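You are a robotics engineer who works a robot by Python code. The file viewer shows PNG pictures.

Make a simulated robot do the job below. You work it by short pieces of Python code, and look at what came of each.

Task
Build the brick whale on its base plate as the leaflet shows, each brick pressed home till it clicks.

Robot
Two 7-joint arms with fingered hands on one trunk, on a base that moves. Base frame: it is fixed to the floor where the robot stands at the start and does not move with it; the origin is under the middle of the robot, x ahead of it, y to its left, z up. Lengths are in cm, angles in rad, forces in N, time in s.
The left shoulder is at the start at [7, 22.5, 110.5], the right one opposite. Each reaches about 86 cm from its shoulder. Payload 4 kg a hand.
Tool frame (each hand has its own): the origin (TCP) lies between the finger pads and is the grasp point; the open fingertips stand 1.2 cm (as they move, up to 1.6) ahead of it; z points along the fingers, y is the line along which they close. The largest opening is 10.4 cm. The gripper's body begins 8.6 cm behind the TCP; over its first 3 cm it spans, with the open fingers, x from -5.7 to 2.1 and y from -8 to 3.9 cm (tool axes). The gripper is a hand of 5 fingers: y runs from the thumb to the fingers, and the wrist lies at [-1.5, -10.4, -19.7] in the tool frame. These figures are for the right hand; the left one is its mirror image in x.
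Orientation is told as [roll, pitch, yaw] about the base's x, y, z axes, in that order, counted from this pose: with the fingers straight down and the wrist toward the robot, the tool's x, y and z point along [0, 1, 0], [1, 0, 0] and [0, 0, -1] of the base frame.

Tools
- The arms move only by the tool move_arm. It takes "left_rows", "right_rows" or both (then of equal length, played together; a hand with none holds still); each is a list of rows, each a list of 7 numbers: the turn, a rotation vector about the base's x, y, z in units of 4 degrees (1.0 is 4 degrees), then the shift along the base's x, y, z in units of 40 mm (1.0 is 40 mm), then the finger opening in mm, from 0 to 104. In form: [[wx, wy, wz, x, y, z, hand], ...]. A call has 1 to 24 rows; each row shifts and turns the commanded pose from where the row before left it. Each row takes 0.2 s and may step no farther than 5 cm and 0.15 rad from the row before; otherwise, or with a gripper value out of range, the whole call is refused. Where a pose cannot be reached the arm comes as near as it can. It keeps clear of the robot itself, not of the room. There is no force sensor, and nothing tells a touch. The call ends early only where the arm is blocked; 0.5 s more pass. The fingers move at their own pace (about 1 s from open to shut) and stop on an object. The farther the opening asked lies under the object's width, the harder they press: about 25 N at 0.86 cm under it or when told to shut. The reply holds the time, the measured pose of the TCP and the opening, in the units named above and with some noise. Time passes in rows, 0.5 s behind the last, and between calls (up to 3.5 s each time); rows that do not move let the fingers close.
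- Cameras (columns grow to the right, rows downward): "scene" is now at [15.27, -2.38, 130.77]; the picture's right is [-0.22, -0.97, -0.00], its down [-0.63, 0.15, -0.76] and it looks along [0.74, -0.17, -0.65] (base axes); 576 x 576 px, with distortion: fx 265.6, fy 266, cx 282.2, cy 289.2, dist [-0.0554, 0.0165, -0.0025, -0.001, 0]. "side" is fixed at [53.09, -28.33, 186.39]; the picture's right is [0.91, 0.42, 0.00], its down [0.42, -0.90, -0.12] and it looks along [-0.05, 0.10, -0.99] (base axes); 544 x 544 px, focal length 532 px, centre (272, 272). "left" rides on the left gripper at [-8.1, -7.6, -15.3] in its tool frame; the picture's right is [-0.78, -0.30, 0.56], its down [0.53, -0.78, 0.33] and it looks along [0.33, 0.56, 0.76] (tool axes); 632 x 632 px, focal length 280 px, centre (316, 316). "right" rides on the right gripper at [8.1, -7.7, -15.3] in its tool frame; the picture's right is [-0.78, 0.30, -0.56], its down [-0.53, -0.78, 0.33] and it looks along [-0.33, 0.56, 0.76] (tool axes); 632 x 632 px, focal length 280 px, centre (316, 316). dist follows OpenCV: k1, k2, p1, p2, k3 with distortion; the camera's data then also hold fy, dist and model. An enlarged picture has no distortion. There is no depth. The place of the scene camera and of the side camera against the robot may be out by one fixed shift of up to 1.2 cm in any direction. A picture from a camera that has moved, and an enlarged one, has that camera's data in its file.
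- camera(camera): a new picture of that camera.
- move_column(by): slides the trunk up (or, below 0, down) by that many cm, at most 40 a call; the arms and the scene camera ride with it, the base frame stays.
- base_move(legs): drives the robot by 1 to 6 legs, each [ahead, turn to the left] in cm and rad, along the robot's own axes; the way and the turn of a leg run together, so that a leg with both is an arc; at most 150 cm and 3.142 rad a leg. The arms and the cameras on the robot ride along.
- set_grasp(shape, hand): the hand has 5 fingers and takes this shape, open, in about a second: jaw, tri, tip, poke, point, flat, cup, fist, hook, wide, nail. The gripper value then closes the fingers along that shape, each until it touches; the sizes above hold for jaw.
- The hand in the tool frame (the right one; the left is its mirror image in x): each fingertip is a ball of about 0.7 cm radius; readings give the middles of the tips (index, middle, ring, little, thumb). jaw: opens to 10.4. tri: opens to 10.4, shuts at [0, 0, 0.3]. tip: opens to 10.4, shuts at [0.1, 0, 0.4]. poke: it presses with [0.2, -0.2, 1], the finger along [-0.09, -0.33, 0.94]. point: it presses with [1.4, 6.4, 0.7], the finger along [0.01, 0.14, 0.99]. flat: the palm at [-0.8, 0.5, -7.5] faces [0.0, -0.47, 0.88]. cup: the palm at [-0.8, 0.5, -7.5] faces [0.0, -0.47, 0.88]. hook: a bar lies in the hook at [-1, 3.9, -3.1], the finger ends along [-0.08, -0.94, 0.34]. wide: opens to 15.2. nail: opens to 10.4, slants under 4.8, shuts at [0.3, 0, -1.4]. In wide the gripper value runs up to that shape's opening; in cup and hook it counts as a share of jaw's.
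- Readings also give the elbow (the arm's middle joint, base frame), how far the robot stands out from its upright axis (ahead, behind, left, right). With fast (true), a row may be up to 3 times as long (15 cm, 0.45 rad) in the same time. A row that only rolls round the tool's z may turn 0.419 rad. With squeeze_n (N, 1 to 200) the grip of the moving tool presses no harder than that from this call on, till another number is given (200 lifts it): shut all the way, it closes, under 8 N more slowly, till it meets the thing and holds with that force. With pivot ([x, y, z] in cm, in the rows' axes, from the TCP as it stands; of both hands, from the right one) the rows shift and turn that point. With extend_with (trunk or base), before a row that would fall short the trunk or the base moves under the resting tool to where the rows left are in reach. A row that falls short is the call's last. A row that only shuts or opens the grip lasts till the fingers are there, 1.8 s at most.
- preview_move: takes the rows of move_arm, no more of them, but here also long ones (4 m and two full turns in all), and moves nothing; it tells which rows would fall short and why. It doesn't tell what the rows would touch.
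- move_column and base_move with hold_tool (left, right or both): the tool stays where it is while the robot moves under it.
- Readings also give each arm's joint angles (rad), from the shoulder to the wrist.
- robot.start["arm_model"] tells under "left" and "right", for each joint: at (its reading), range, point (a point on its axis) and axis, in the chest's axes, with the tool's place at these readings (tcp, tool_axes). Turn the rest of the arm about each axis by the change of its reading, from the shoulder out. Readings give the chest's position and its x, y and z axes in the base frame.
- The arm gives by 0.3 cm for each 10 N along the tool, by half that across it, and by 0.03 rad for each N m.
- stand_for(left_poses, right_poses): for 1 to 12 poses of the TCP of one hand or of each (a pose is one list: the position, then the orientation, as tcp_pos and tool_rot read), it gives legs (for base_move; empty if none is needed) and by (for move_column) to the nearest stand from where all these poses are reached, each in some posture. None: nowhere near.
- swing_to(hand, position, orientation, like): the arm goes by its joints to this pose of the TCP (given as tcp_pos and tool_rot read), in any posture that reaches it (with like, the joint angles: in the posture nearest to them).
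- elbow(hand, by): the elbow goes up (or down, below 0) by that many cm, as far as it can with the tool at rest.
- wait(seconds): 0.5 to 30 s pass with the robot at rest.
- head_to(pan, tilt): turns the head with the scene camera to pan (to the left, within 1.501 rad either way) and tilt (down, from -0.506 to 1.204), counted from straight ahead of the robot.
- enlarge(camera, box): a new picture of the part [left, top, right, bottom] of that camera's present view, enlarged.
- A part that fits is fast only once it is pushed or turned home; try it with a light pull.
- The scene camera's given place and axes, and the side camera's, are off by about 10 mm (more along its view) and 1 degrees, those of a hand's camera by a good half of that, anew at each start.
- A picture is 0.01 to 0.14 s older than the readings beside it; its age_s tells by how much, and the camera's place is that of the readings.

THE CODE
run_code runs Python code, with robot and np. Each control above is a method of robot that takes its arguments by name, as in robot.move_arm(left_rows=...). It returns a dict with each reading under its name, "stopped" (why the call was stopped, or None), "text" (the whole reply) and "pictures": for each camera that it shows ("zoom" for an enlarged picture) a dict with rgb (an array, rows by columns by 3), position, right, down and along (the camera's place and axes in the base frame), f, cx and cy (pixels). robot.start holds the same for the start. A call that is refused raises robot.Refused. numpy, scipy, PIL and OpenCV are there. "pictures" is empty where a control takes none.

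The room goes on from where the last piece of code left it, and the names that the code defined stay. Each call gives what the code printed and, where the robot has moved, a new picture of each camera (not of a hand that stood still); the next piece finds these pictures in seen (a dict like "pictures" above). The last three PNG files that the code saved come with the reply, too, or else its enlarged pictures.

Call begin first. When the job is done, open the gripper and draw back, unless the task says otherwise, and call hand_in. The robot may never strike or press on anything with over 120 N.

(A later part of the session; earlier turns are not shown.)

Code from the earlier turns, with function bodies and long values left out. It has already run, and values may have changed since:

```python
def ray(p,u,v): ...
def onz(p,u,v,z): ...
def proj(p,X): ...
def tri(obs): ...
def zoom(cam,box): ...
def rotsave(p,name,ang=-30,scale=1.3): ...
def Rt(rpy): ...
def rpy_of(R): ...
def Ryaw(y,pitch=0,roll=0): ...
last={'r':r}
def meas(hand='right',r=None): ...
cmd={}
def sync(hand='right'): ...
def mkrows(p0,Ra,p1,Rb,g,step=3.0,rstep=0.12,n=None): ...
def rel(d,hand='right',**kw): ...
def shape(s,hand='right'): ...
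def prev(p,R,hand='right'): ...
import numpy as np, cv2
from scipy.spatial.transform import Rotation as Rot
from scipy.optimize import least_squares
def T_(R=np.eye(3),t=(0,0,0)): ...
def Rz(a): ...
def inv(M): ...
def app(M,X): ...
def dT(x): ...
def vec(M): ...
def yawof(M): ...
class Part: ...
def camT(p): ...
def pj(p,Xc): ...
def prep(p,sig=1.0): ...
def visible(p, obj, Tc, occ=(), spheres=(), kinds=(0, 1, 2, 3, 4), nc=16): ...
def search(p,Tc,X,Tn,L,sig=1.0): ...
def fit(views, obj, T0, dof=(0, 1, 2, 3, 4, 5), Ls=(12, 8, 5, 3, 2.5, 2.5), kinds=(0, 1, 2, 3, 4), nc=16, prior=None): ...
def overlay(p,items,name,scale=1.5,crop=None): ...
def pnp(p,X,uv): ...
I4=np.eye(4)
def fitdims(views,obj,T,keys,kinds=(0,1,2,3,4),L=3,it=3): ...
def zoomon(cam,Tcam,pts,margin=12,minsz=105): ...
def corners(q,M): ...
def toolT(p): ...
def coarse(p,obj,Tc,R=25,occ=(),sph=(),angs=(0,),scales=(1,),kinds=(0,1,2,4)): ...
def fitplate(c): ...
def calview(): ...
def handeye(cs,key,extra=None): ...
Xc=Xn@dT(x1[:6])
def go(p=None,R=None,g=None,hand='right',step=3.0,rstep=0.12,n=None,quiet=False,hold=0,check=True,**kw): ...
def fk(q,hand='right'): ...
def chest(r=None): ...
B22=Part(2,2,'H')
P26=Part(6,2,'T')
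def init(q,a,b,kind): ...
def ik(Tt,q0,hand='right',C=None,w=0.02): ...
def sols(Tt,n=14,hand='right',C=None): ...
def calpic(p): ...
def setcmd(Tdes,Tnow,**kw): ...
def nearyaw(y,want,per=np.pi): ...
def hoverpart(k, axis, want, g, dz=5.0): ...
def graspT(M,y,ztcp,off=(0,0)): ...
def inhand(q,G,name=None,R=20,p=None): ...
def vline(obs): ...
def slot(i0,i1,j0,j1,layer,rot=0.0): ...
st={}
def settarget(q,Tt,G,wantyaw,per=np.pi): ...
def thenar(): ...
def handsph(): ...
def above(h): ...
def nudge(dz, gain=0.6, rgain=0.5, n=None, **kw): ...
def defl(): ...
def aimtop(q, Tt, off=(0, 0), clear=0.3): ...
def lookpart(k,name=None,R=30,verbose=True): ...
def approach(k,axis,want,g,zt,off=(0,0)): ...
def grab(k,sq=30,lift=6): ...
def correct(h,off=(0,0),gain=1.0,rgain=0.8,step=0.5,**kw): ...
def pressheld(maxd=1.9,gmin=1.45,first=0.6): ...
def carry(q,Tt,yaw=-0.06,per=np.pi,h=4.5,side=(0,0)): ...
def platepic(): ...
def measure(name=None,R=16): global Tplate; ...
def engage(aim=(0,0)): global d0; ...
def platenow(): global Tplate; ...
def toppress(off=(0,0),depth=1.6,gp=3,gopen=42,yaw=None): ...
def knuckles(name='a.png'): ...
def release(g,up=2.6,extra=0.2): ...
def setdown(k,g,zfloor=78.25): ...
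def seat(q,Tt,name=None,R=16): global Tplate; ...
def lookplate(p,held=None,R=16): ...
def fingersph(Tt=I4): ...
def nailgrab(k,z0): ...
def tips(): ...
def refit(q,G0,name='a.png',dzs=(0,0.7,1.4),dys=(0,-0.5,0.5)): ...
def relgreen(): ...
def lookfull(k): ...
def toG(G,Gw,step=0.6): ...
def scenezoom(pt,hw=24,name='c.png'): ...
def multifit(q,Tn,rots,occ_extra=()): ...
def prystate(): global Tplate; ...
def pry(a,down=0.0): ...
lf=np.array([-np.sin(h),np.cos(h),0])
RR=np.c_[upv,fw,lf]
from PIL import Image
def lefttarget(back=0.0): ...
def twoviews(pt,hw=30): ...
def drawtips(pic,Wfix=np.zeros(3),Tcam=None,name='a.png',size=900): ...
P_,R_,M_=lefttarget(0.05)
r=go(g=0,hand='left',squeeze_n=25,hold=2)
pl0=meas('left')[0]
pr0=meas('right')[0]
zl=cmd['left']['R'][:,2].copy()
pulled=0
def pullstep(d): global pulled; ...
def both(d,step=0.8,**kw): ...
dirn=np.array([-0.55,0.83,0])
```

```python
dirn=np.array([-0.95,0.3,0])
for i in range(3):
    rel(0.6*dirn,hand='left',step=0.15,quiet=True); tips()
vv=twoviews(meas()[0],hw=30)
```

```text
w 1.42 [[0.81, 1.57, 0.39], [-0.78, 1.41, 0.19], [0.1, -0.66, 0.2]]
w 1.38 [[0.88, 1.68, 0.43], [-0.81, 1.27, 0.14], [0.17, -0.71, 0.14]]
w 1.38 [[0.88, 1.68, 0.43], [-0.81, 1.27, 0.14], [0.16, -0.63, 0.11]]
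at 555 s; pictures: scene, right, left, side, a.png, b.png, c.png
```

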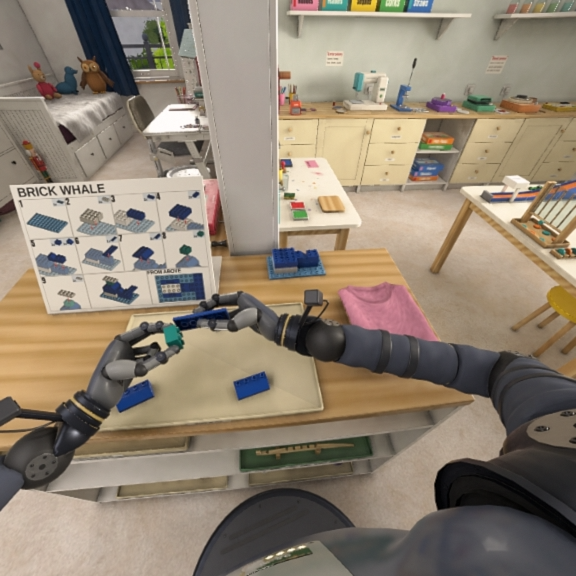

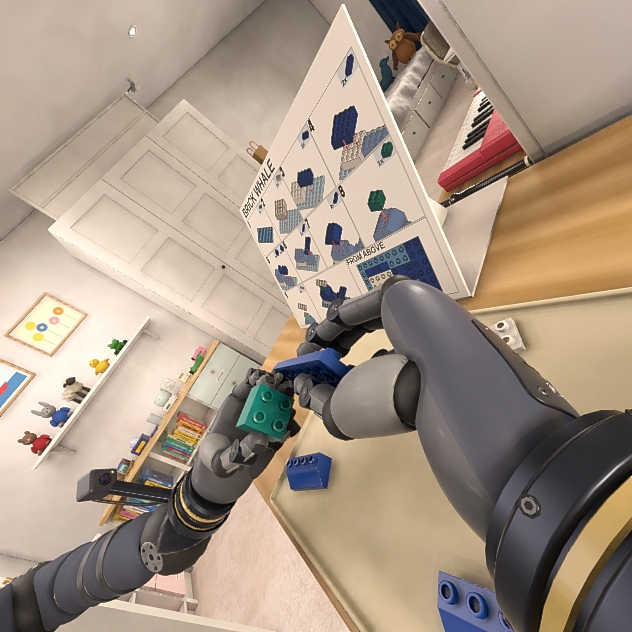

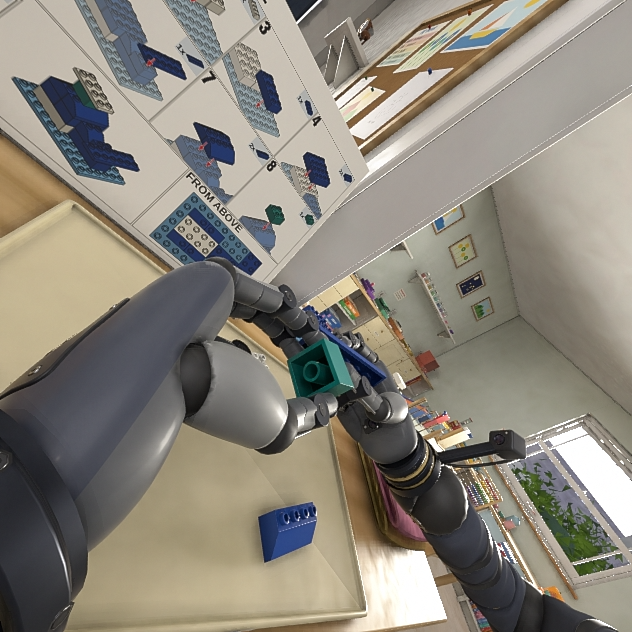

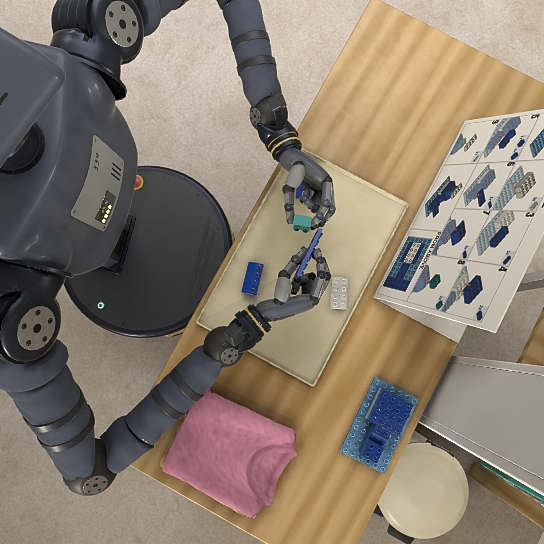

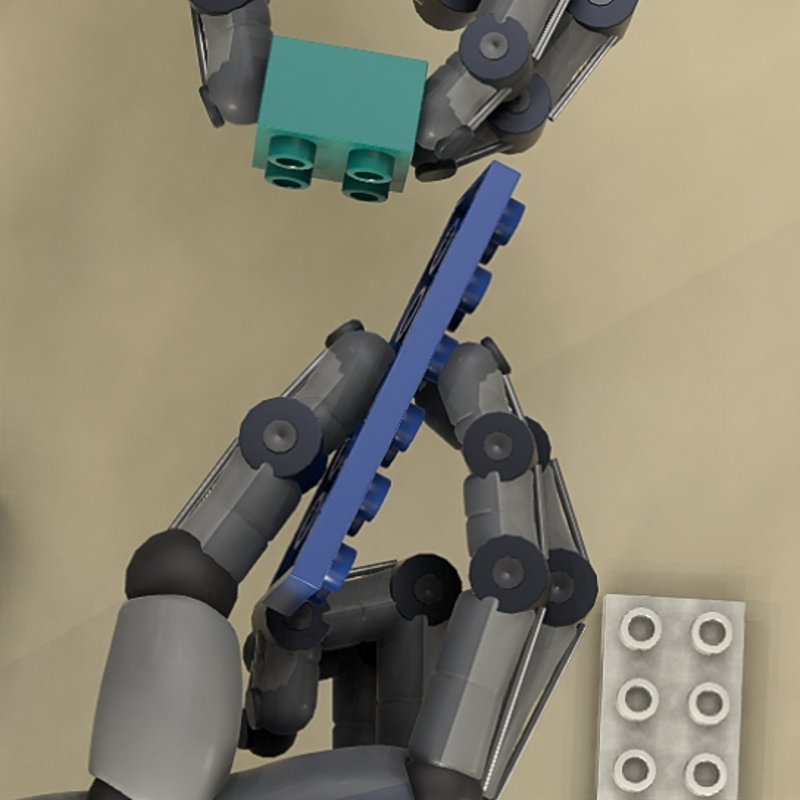

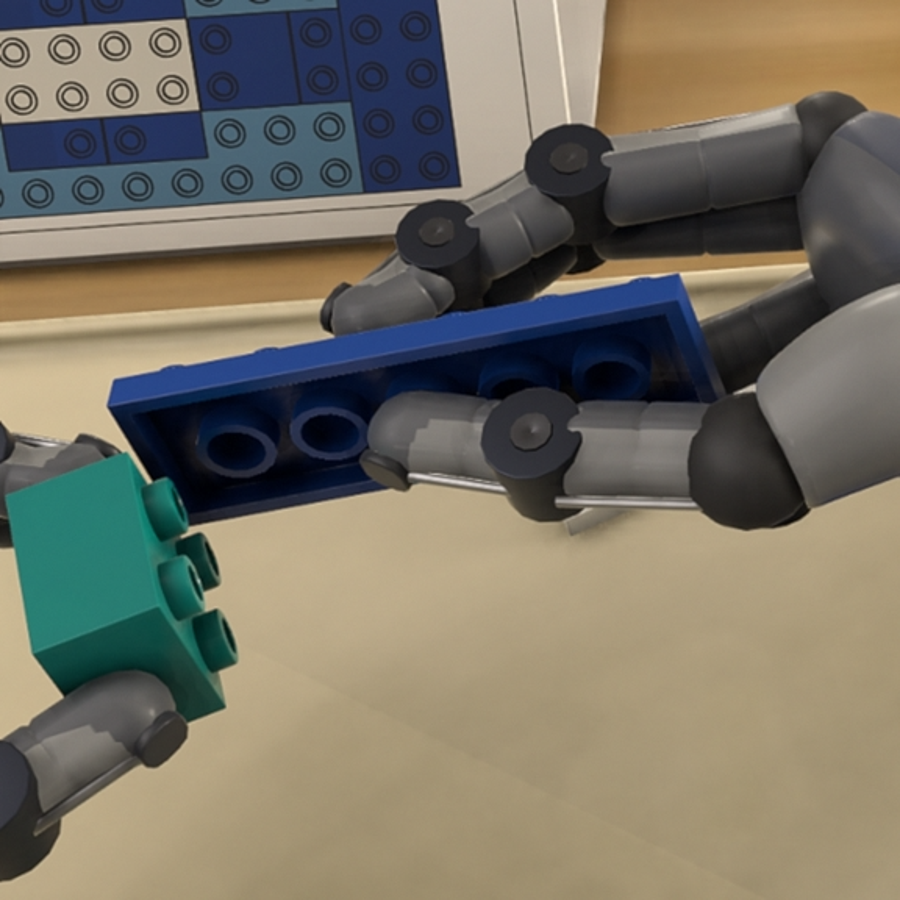

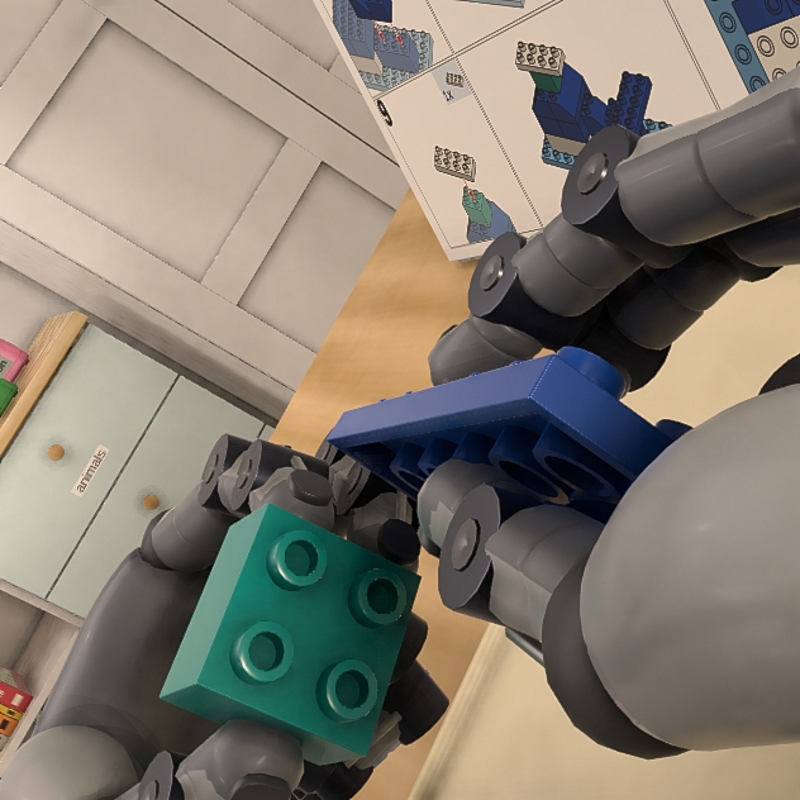

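```python
rel([-0.5,1.5,0],hand='left',step=0.5,quiet=True)
lp,lR=meas('left'); TL=T_(lR,lp)
GL0=T_(np.array([[0,1,0],[-1,0,0],[0,0,1.]]),[0,0,-0.47])
pz=zoomon('right',T_(*meas()[::-1])@Xc,corners(B22,TL@GL0),margin=16); Tt=toolT(pz); W=inv(Tt@Xc)
def leftsph():
    r=last['r']; lp,lR=meas('left'); return [(lp+lR@np.array(r['left_fingertips'][i]),0.85) for i in (0,1,4)]
sph=[(app(Tt,c),r) for c,r in handsph()]+leftsph()
Tc=coarse(pz,[(B22,I4)],W@TL@GL0,R=40,angs=(-0.06,0,0.06),scales=(0.98,1,1.02),sph=[(app(W,c),r) for c,r in sph])
Mg,info=fit([(pz,W,[],sph)],[(B22,I4)],inv(W)@Tc,Ls=(9,7,5,4,3,2.5)); GL=inv(TL)@Mg; print(GL,info)
overlay(pz,[([(B22,I4)],W@Mg,[],'red')],'a.png',scale=1.2)
rel([-1,8,5],hand='left',step=2); tips()
for y in (-0.3,-0.8,-1.3):
    print(y); prev([55,0,92],Ryaw(y),'left')
```

```text
[[ 0.03  1.    0.02 -0.04]
 [-1.    0.03  0.02 -0.4 ]
 [ 0.02 -0.02  1.   -0.47]
 [ 0.    0.    0.    1.  ]] {'n': 257, 'inl': 0.87, 'rms': 0.43}
left cmd [48.7   2.71 96.03] err [ 0.04  0.14 -0.01] rerr [-6. -3. -3.] w 2.04
w 1.4 [[0.86, 1.6, 0.42], [-0.92, 1.29, 0.17], [0.16, -0.63, 0.11]]
-0.3
left hand would fall short: row 4, 5, 6 (row 4: joint 3, 7 at its end (1 is at the shoulder); short by 1.1 cm and 0.262 rad; another posture of the arm reaches the last pose; with extend_with the robot looks for a place from which the rows are in reach)
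left fingertips at the last pose, as now bent (base frame): [[56.6, -1.4, 91.6], [57.1, 0.3, 91.6], [55.4, 2.5, 98.5], [55.7, 3.7, 99.1], [53.0, 0.5, 91.7]]
-0.8
every row is in reach
left fingertips at the last pose, as now bent (base frame): [[55.8, -2.0, 91.5], [57.1, -0.7, 91.5], [56.6, 2.1, 98.4], [57.4, 3.0, 99.0], [53.6, 1.5, 91.6]]
-1.3
every row is in reach
left fingertips at the last pose, as now bent (base frame): [[54.8, -2.0, 91.6], [56.5, -1.5, 91.6], [57.5, 1.1, 98.5], [58.6, 1.5, 99.1], [54.5, 2.1, 91.7]]
at 558 s; pictures: scene, left, side, a.png
```

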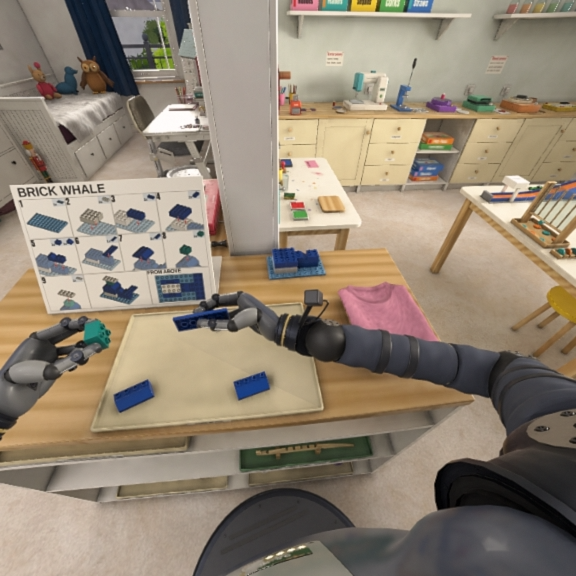

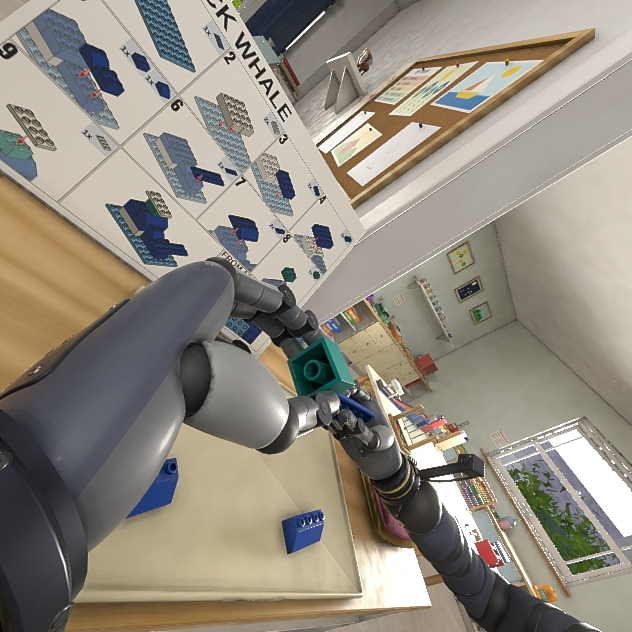

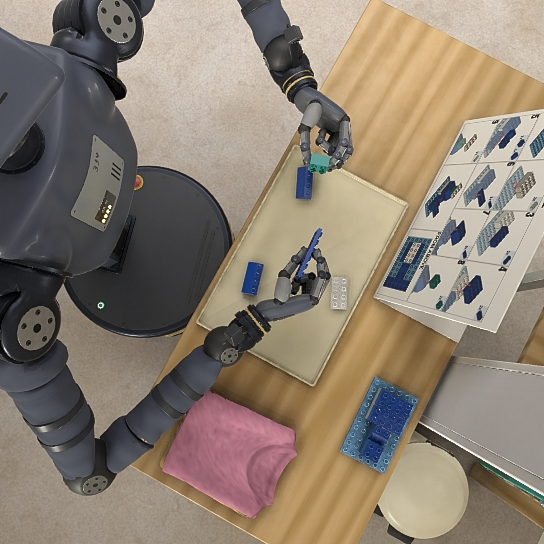

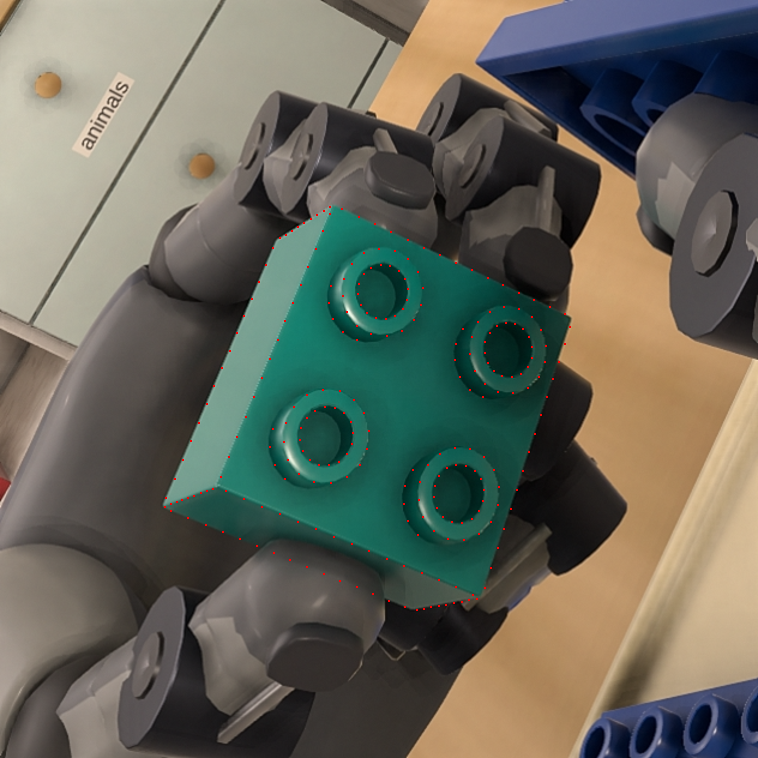

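```python
rel(-6*lf+[0,0,5],step=1.5); tips()
RLd=Ryaw(-1.0)
go([54,2,96],RLd,hand='left',rstep=0.1); print(last['r']['left_elbow'],last['r']['left_joint angles'])
go([55.5,-1.5,84],RLd,hand='left',step=2)
go([55.5,-1.5,78.3+1.86+0.7],hand='left',step=1)
print(meas('left')[0])
sz=scenezoom(meas('left')[0],24,'b.png')
```

```text
right cmd [ 54.6 -17.7  96. ] err [ 0.08 -0.09  0.11] rerr [ 3. -0. -2.] w 1.26
w 1.26 [[0.86, 1.6, 0.42], [-0.92, 1.29, 0.17], [0.11, -0.55, 0.15]]
left cmd [54.  2. 96.] err [ 0.32 -0.18 -0.14] rerr [ 3.  6. -5.] w 2.05
[26.1, 31.1, 118.17] [1.974, 0.902, -1.911, 1.895, -1.138, 0.864, 2.801]
left cmd [55.5 -1.5 84. ] err [ 0.12 -0.09 -0.03] rerr [ 2.  6. -3.] w 2.04
left cmd [55.5  -1.5  80.86] err [ 0.2  -0.06  0.14] rerr [ 2.  6. -3.] w 2.04
[55.7  -1.56 81.  ]
at 567 s; pictures: scene, right, left, side, b.png
```

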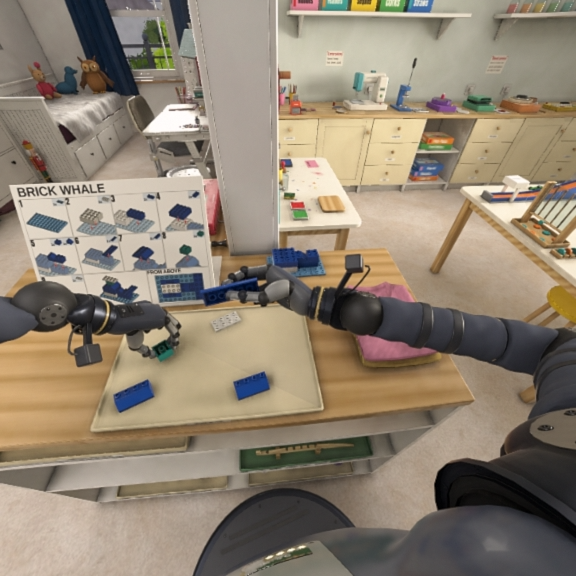

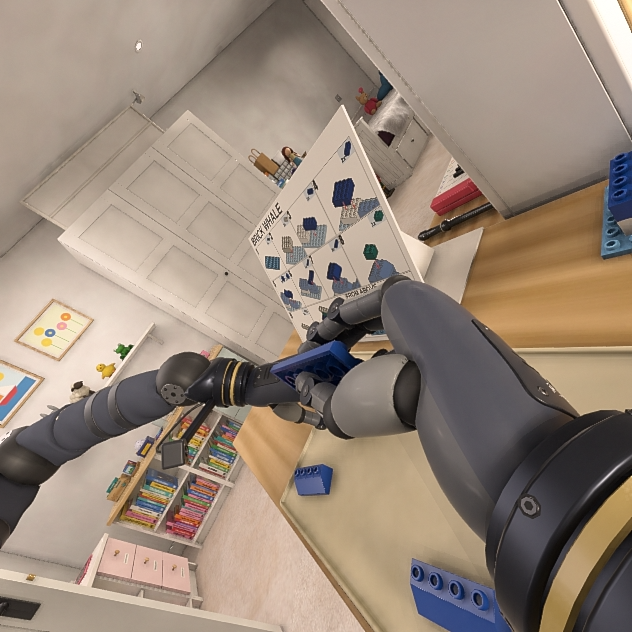

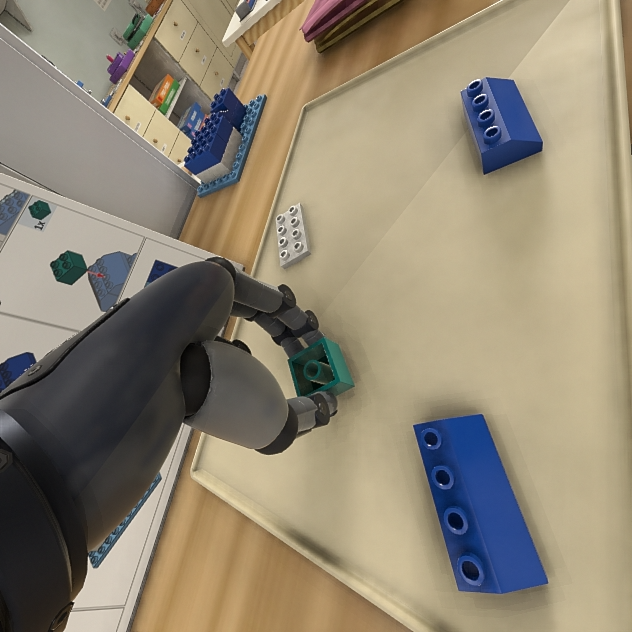

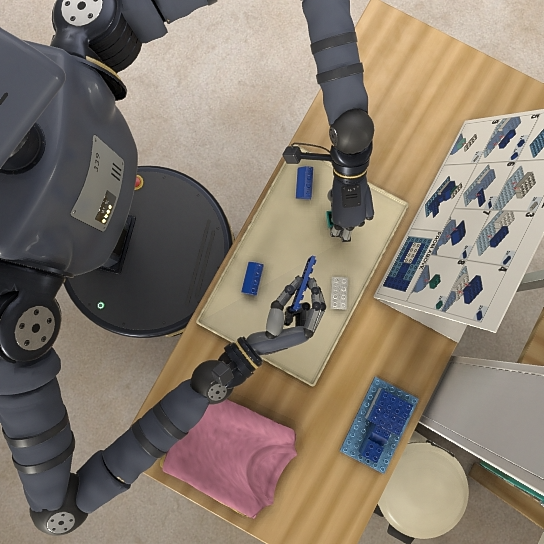

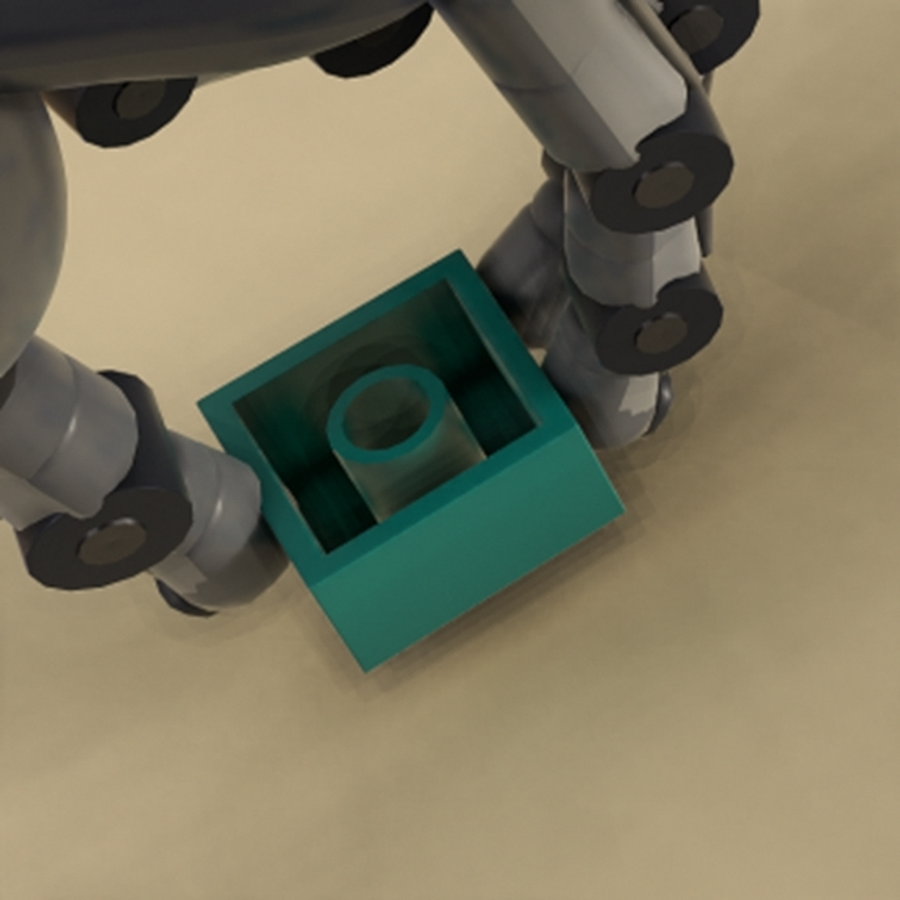

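```python
for z in (80.3,80.05,79.9):
    go([55.5,-1.5,z],hand='left',step=0.3)
refL=zoom('left',[260,300,400,440]); 
go(g=50,hand='left',hold=2); greenpose=(cmd['left']['p'].copy(),cmd['left']['R'].copy(),meas('left')[0].copy())
refL2=zoom('left',[260,300,400,440]); Image.fromarray(np.hstack([refL['rgb'],refL2['rgb']])).save('a.png')
rel([0,0,2.5],hand='left',step=0.8,quiet=True); rel([-1,3,12],hand='left',step=2.5)
pzr=zoom('right',[255,305,385,435]); Image.fromarray(pzr['rgb']).resize((900,900),Image.BICUBIC).save('b.png'); print(pzr['rgb'].shape)
szs=scenezoom(meas()[0],36,'c.png')
```

```text
left cmd [55.5 -1.5 80.3] err [0.27 0.01 0.13] rerr [ 2.  6. -3.] w 2.04
left cmd [55.5  -1.5  80.05] err [ 0.34 -0.03  0.36] rerr [ 1.  4. -3.] w 2.04
left cmd [55.5 -1.5 79.9] err [ 0.34 -0.04  0.48] rerr [ 2.  0. -4.] w 2.05
left cmd [55.5 -1.5 79.9] err [ 0.27  0.05 -0.01] rerr [ 3.  3. -4.] w 5.03
left cmd [54.5  1.5 94.4] err [ 0.26  0.1  -0.16] rerr [ 1.  2. -4.] w 5.03
(632, 632, 3)
at 573 s; pictures: scene, left, side, a.png, b.png, c.png
```

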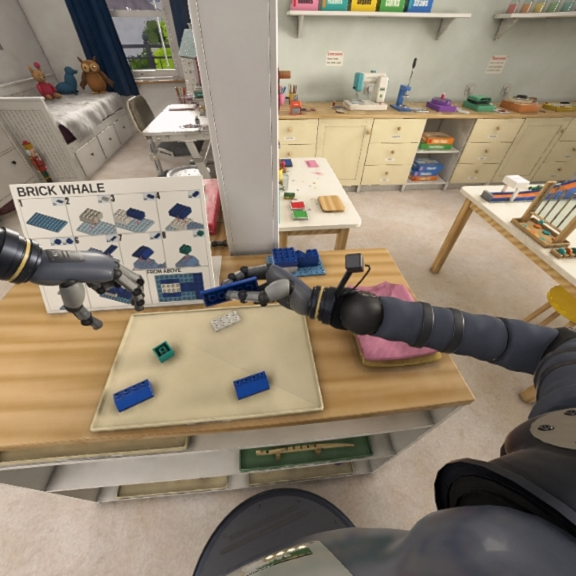

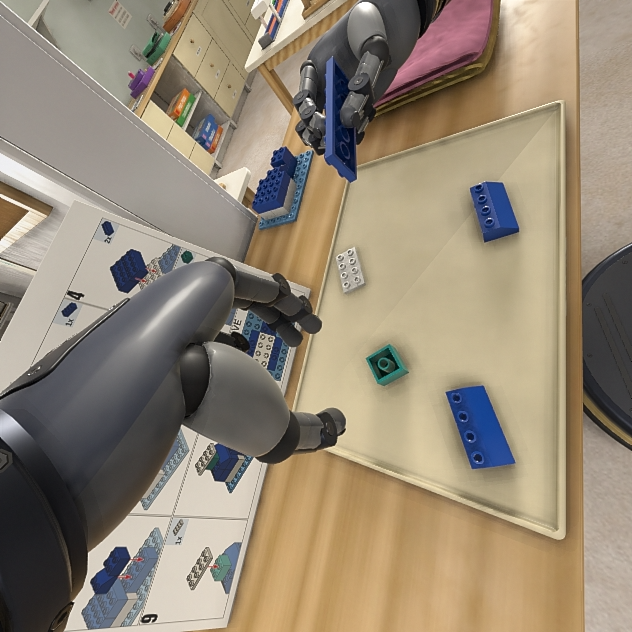

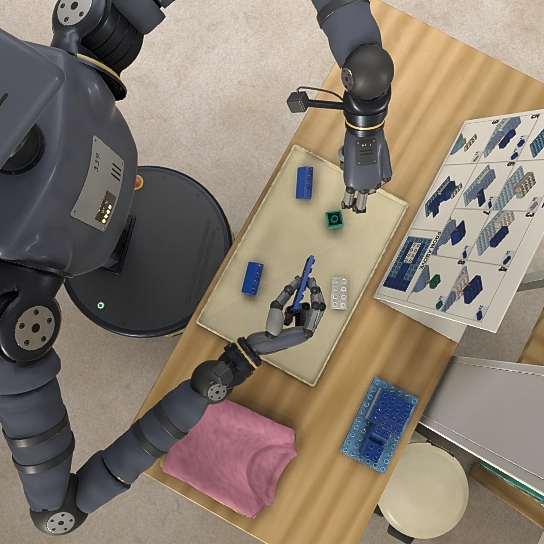

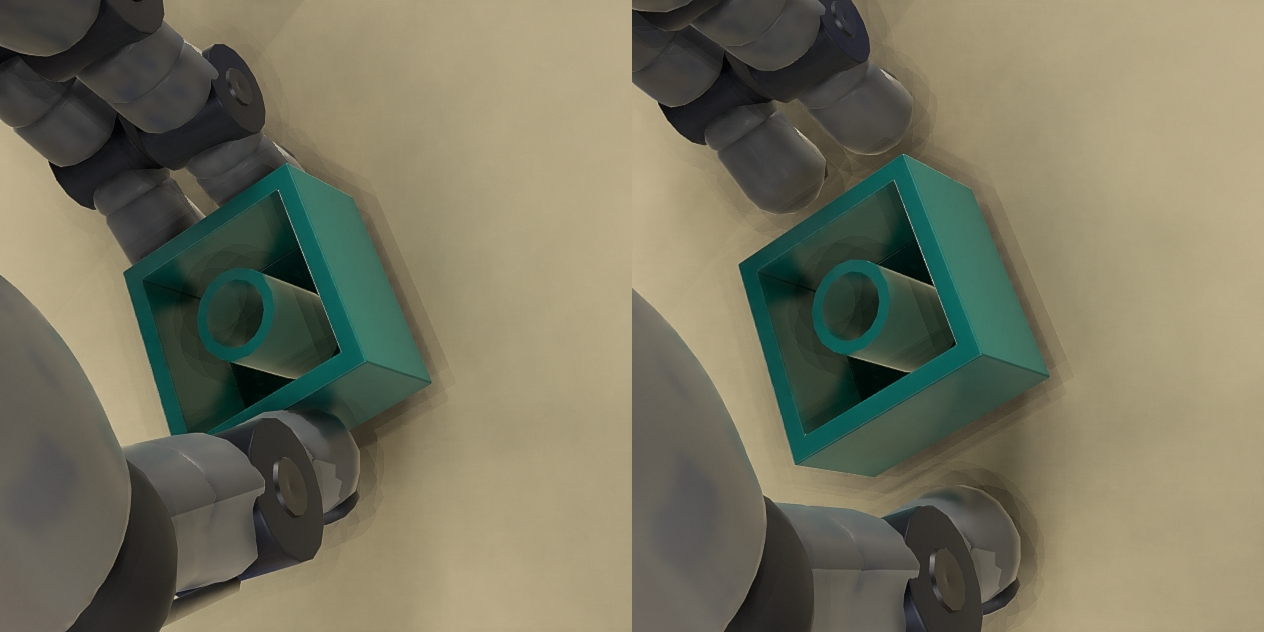

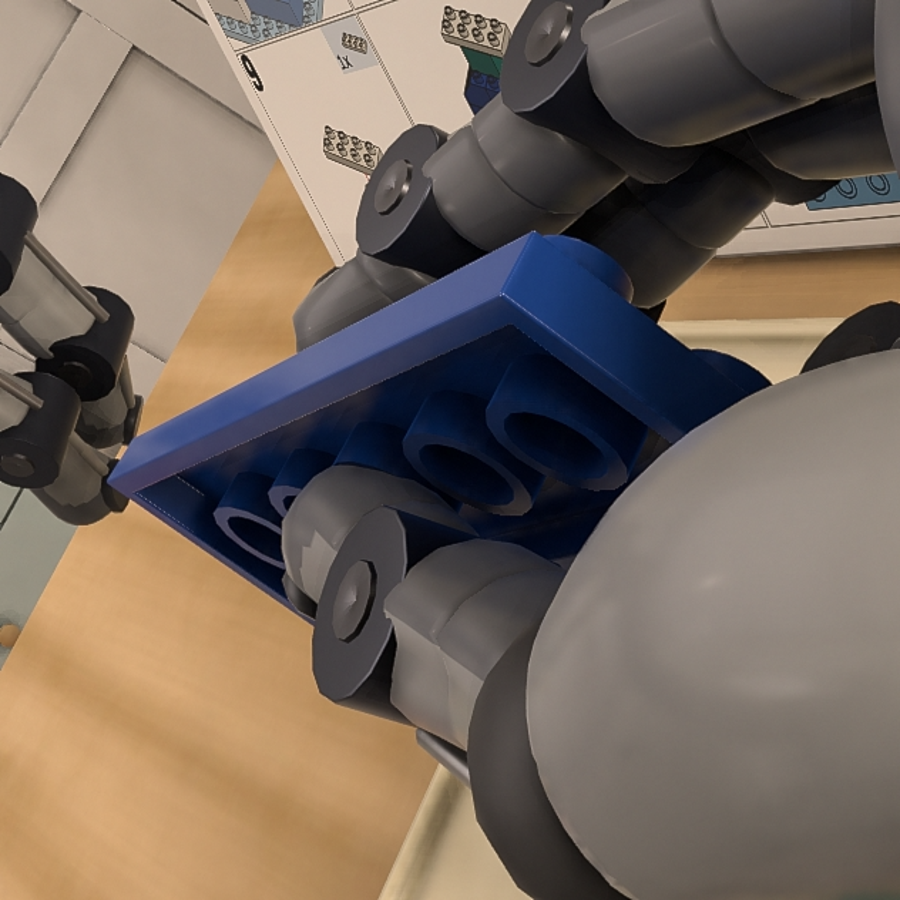

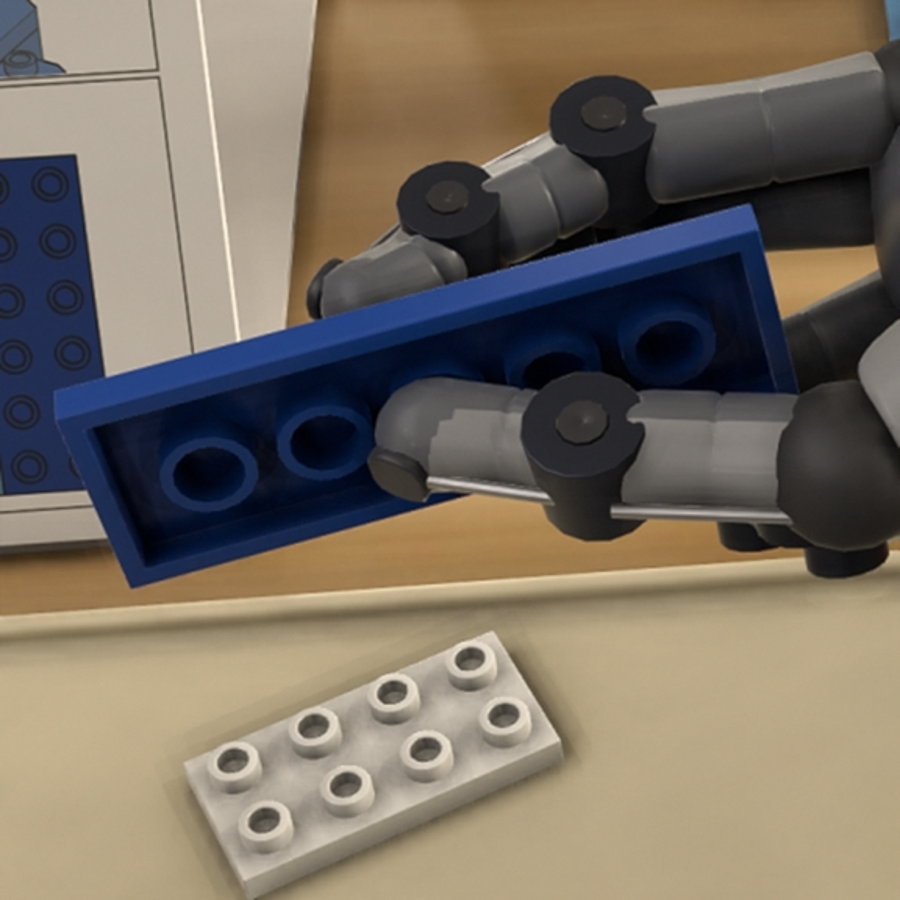

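```python
a_,b_,t_=4.78,1.58,0.62
Xr=np.array([[-a_,b_,0],[-a_,b_,t_],[a_,b_,0],[a_,b_,t_],[-3.2,0,0],[-1.6,0,0]]); ur=np.array([[502,294],[533,233],[108,480],[135,439],[558,440],[469,476]])*632/900
Xs=np.array([[a_,b_,t_],[a_,b_,0],[a_,-b_,0],[-a_,b_,t_],[-a_,b_,0],[3.2,0,0],[1.6,0,0],[-3.2,0,0]]); us=np.array([[55,391],[56,421],[131,588],[751,204],[758,231],[209,473],[325,441],[669,342]])*szs['rgb'].shape[0]/900
Gi=T_(np.c_[[0,0,1],[1,0,0],[0,1,0]].astype(float),[0,0,0]); TR=toolT(pzr)
def mk(x): return T_(Rot.from_rotvec(x[3:6]).as_matrix()@Gi[:3,:3],x[:3])
def res(x):
    G=mk(x); return np.r_[(pj(pzr,app(inv(Xc)@G,Xr))-ur).ravel(),(pj(szs,app(inv(camT(szs))@TR@G,Xs))+x[6:8]-us).ravel()]
o=least_squares(res,np.zeros(8)); GP=mk(o.x); print(GP,o.x[6:],np.round(o.fun,1))
G2,info=fit([(pzr,inv(Xc),[],handsph())],[(P26,I4)],GP,Ls=(5,4,3,2.5)); print(G2,info)
overlay(pzr,[([(P26,I4)],inv(Xc)@G2,[],'red')],'a.png',scale=1.3)
def Rv(a): return Rz(a)
for ang in (-0.5,-0.8):
    RRb=Rz(ang)@RR; pr_=np.array([53.,-14,100]); M=T_(RRb,pr_)@GP
    RLb=np.c_[M[:3,0],M[:3,1],M[:3,2]]; plb=app(M,[2.8,0,0]); print(ang,RLb,plb)
    print('right',ik(T_(RRb,pr_),np.array(last['r']['right_joint angles']),'right',w=0.003))
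    print('left',ik(T_(RLb,plb),np.array(last['r']['left_joint angles']),'left',w=0.003))
    prev(pr_,RRb); prev(plb-8*RLb[:,2],RLb,'left')
```

```text
[[-0.11  0.99 -0.1   0.01]
 [ 0.07  0.1   0.99 -0.06]
 [ 0.99  0.1  -0.08  0.07]
 [ 0.    0.    0.    1.  ]] [ -9.57 -30.12] [ 0.1  0.6  0.9 -1.1  0.4  1.6  0.  -0.7 -0.8  2.2 -0.5 -2.6 -0.6  0.2 -0.3  0.2  0.1 -1.7 -0.8 -1.1  0.3 -0.9  0.6  0.2  0.7  0.2 -0.   3. ]
[[-0.11  0.99 -0.11  0.12]
 [ 0.08  0.12  0.99 -0.18]
 [ 0.99  0.1  -0.09 -0.1 ]
 [ 0.    0.    0.    1.  ]] {'n': 135, 'inl': 0.93, 'rms': 0.32}
-0.5 [[ 0.37  0.13  0.92]
 [ 0.92  0.06 -0.38]
 [-0.11  0.99 -0.1 ]] [ 54.01 -11.33  99.71]
right (array([ 0.09,  0.37, -0.59,  2.5 , -0.21, -0.87,  2.07]), np.float64(0.0005234856386549398), array([ 25.88, -51.05,  79.  ]), np.float64(0.013252092779044933))
left (array([ 0.74,  0.72, -1.42,  2.25, -1.35, -1.02,  2.  ]), np.float64(0.00014475259630919985), array([24.43, 26.15, 90.86]), np.float64(0.2642531666234116))
every row is in reach
right fingertips at the last pose, as now bent (base frame): [[54.6, -14.2, 101.0], [54.2, -14.3, 99.3], [50.6, -20.2, 97.7], [50.2, -20.6, 96.5], [52.5, -13.9, 100.3]]
left hand would fall short: row 4, 5, 6 (row 4: joint 4 at its end (1 is at the shoulder); short by 0.4 cm and 0.035 rad; another posture of the arm reaches the last pose; with extend_with the robot looks for a place from which the rows are in reach)
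left fingertips at the last pose, as now bent (base frame): [[47.3, -9.2, 103.7], [48.0, -7.5, 103.5], [42.6, -4.0, 100.1], [42.4, -2.7, 99.8], [46.7, -8.8, 97.1]]
-0.8 [[ 0.63  0.14  0.76]
 [ 0.77  0.02 -0.64]
 [-0.11  0.99 -0.1 ]] [ 54.75 -11.75  99.71]
right (array([ 0.01,  0.12, -0.75,  2.48, -0.74, -1.04,  2.12]), np.float64(0.00011395197604872912), array([ 21.62, -43.43,  77.01]), np.float64(0.036790317240626536))
left (array([ 0.88,  0.83, -1.47,  2.15, -1.56, -0.8 ,  2.52]), np.float64(0.00014658942932167213), array([24.57, 28.93, 95.02]), np.float64(0.3640221668125645))
every row is in reach
right fingertips at the last pose, as now bent (base frame): [[54.5, -14.7, 101.0], [54.1, -14.7, 99.3], [48.9, -19.2, 97.7], [48.4, -19.5, 96.5], [52.6, -13.7, 100.3]]
every row is in reach
left fingertips at the last pose, as now bent (base frame): [[49.0, -7.7, 103.7], [50.2, -6.3, 103.5], [46.1, -1.3, 100.1], [46.3, -0.1, 99.8], [48.5, -7.1, 97.1]]
at 573 s; pictures: scene, side, a.png
```

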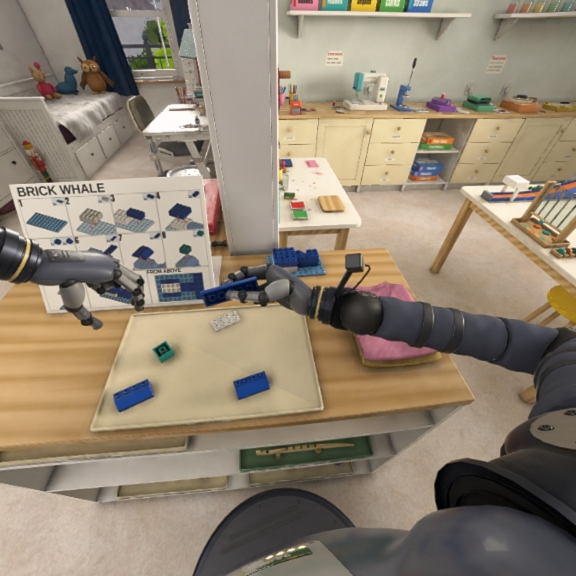

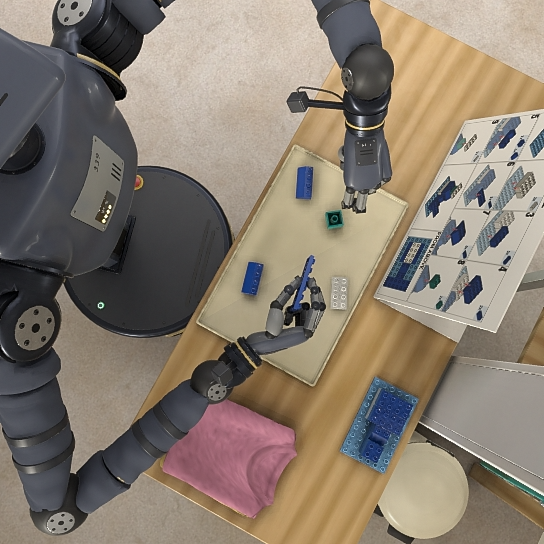

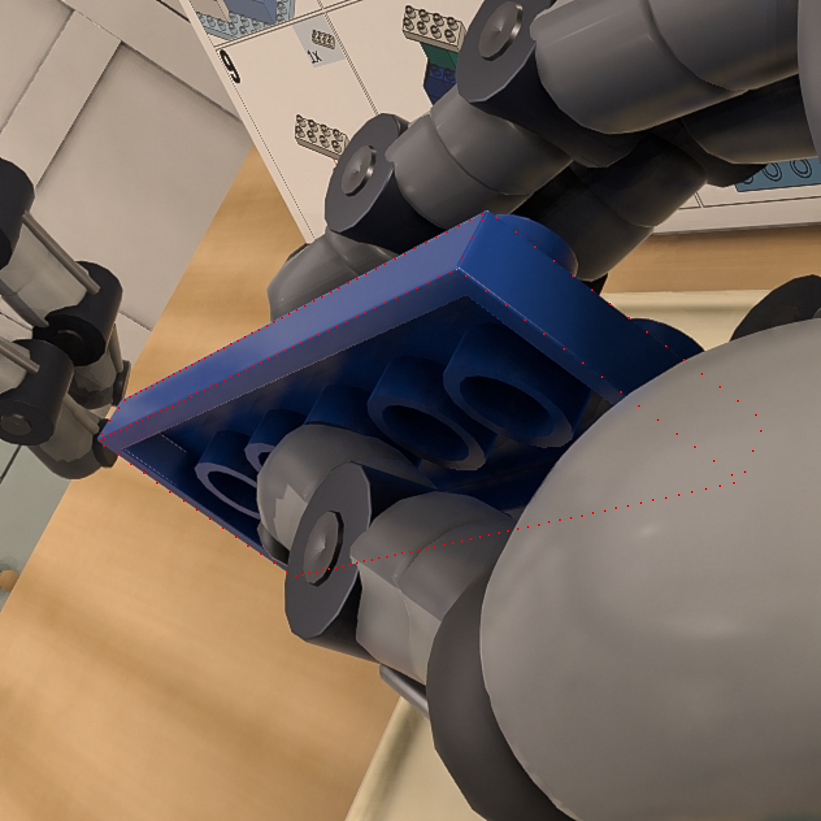

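```python
def rotax(ax,a): return Rot.from_rotvec(np.array(ax,float)/np.linalg.norm(ax)*a).as_matrix()
for ang,rl in ((-0.7,-0.6),(-0.6,-0.7),(-0.8,-0.5)):
    RRb=Rz(ang)@RR@Rz(rl); pr_=np.array([55.,-14,94]); M=T_(RRb,pr_)@GP
    RLb=M[:3,:3]; plb=app(M,[2.8,0,0]); print(ang,rl,'\n',RLb,plb)
    print('right',ik(T_(RRb,pr_),np.array(last['r']['right_joint angles']),'right',w=0.003))
    print('left',ik(T_(RLb,plb),np.array(last['r']['left_joint angles']),'left',w=0.003))
    print('left wrist',plb+RLb@[1.5,-10.4,-19.7],'left cam',plb+RLb@[-8.1,-7.6,-15.3],'right wrist',pr_+RRb@[-1.5,-10.4,-19.7],'right cam',pr_+RRb@[8.1,-7.6,-15.3])
    prev(pr_,RRb); prev(plb-8*RLb[:,2],RLb,'left')
```

```text
-0.7 -0.6 
 [[ 0.59 -0.37  0.72]
 [ 0.81  0.32 -0.5 ]
 [-0.04  0.88  0.48]] [ 56.64 -11.65  93.84]
right (array([-0.16,  0.21, -0.51,  2.19, -1.42, -0.25,  2.51]), np.float64(0.0003577657061124673), array([ 17.13, -47.89,  77.61]), np.float64(0.3279274443387252))
left (array([ 0.81,  0.42, -1.61,  1.44, -2.08, -1.59,  2.83]), np.float64(6.358670609192459e-05), array([30.42, 18.64, 88.53]), np.float64(0.1680697152554802))
left wrist [47.12 -3.88 75.2 ] left cam [ 43.61 -12.93  80.2 ] right wrist [ 38.63 -27.42  86.89] right cam [ 38.06 -22.06  96.39]
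every row is in reach
right fingertips at the last pose, as now bent (base frame): [[55.9, -14.2, 95.8], [56.4, -14.7, 94.2], [52.7, -20.3, 91.9], [52.9, -21.0, 90.8], [54.6, -13.8, 94.0]]
every row is in reach
left fingertips at the last pose, as now bent (base frame): [[49.7, -7.7, 93.0], [50.8, -6.2, 93.0], [48.8, -3.1, 86.6], [49.1, -2.0, 86.1], [52.5, -9.0, 87.2]]
-0.6 -0.7 
 [[ 0.51 -0.47  0.72]
 [ 0.86  0.31 -0.4 ]
 [-0.03  0.82  0.57]] [ 56.41 -11.51  93.87]
right (array([ 0.1 ,  0.57, -0.78,  2.15, -1.55, -0.51,  2.86]), np.float64(0.0001432037555092952), array([ 26.78, -56.7 ,  81.6 ]), np.float64(0.1436109881417038))
left (array([ 0.75,  0.36, -1.55,  1.36, -2.14, -1.67,  2.77]), np.float64(6.480162865262387e-05), array([30.21, 16.54, 86.95]), np.float64(0.22813054737410798))
left wrist [47.93 -5.48 74.12] left cam [ 44.87 -14.65  79.22] right wrist [ 40.74 -29.28  86.15] right cam [ 38.78 -23.63  95.3 ]
every row is in reach
right fingertips at the last pose, as now bent (base frame): [[55.7, -14.0, 95.9], [56.5, -14.5, 94.4], [53.5, -20.6, 92.0], [53.9, -21.3, 91.0], [54.6, -13.8, 94.0]]
every row is in reach
left fingertips at the last pose, as now bent (base frame): [[49.2, -8.3, 92.2], [50.1, -6.8, 92.2], [48.5, -4.2, 85.5], [48.7, -3.0, 85.0], [52.7, -9.6, 86.7]]
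-0.8 -0.5 
 [[ 0.66 -0.26  0.7 ]
 [ 0.75  0.3  -0.59]
 [-0.06  0.92  0.39]] [ 56.85 -11.82  93.82]
right (array([-0.15,  0.2 , -0.6 ,  2.21, -1.34, -0.46,  2.42]), np.float64(7.818560597348862e-05), array([ 17.39, -47.37,  77.49]), np.float64(0.30555703976165427))
left (array([ 0.88,  0.48, -1.69,  1.51, -2.02, -1.51,  2.9 ]), np.float64(6.645856454478628e-05), array([30.79, 20.59, 90.49]), np.float64(0.1000402075772997))
left wrist [46.69 -2.1  76.47] left cam [ 42.69 -11.04  81.31] right wrist [ 36.82 -25.33  87.7 ] right cam [ 37.59 -20.5   97.46]
every row is in reach
right fingertips at the last pose, as now bent (base frame): [[56.0, -14.3, 95.7], [56.3, -14.8, 94.1], [51.9, -19.9, 91.8], [51.9, -20.5, 90.7], [54.6, -13.7, 94.1]]
every row is in reach
left fingertips at the last pose, as now bent (base frame): [[50.3, -7.1, 93.8], [51.5, -5.8, 93.7], [49.3, -2.2, 87.7], [49.7, -1.0, 87.2], [52.5, -8.4, 87.7]]
at 573 s; pictures: scene, side
```

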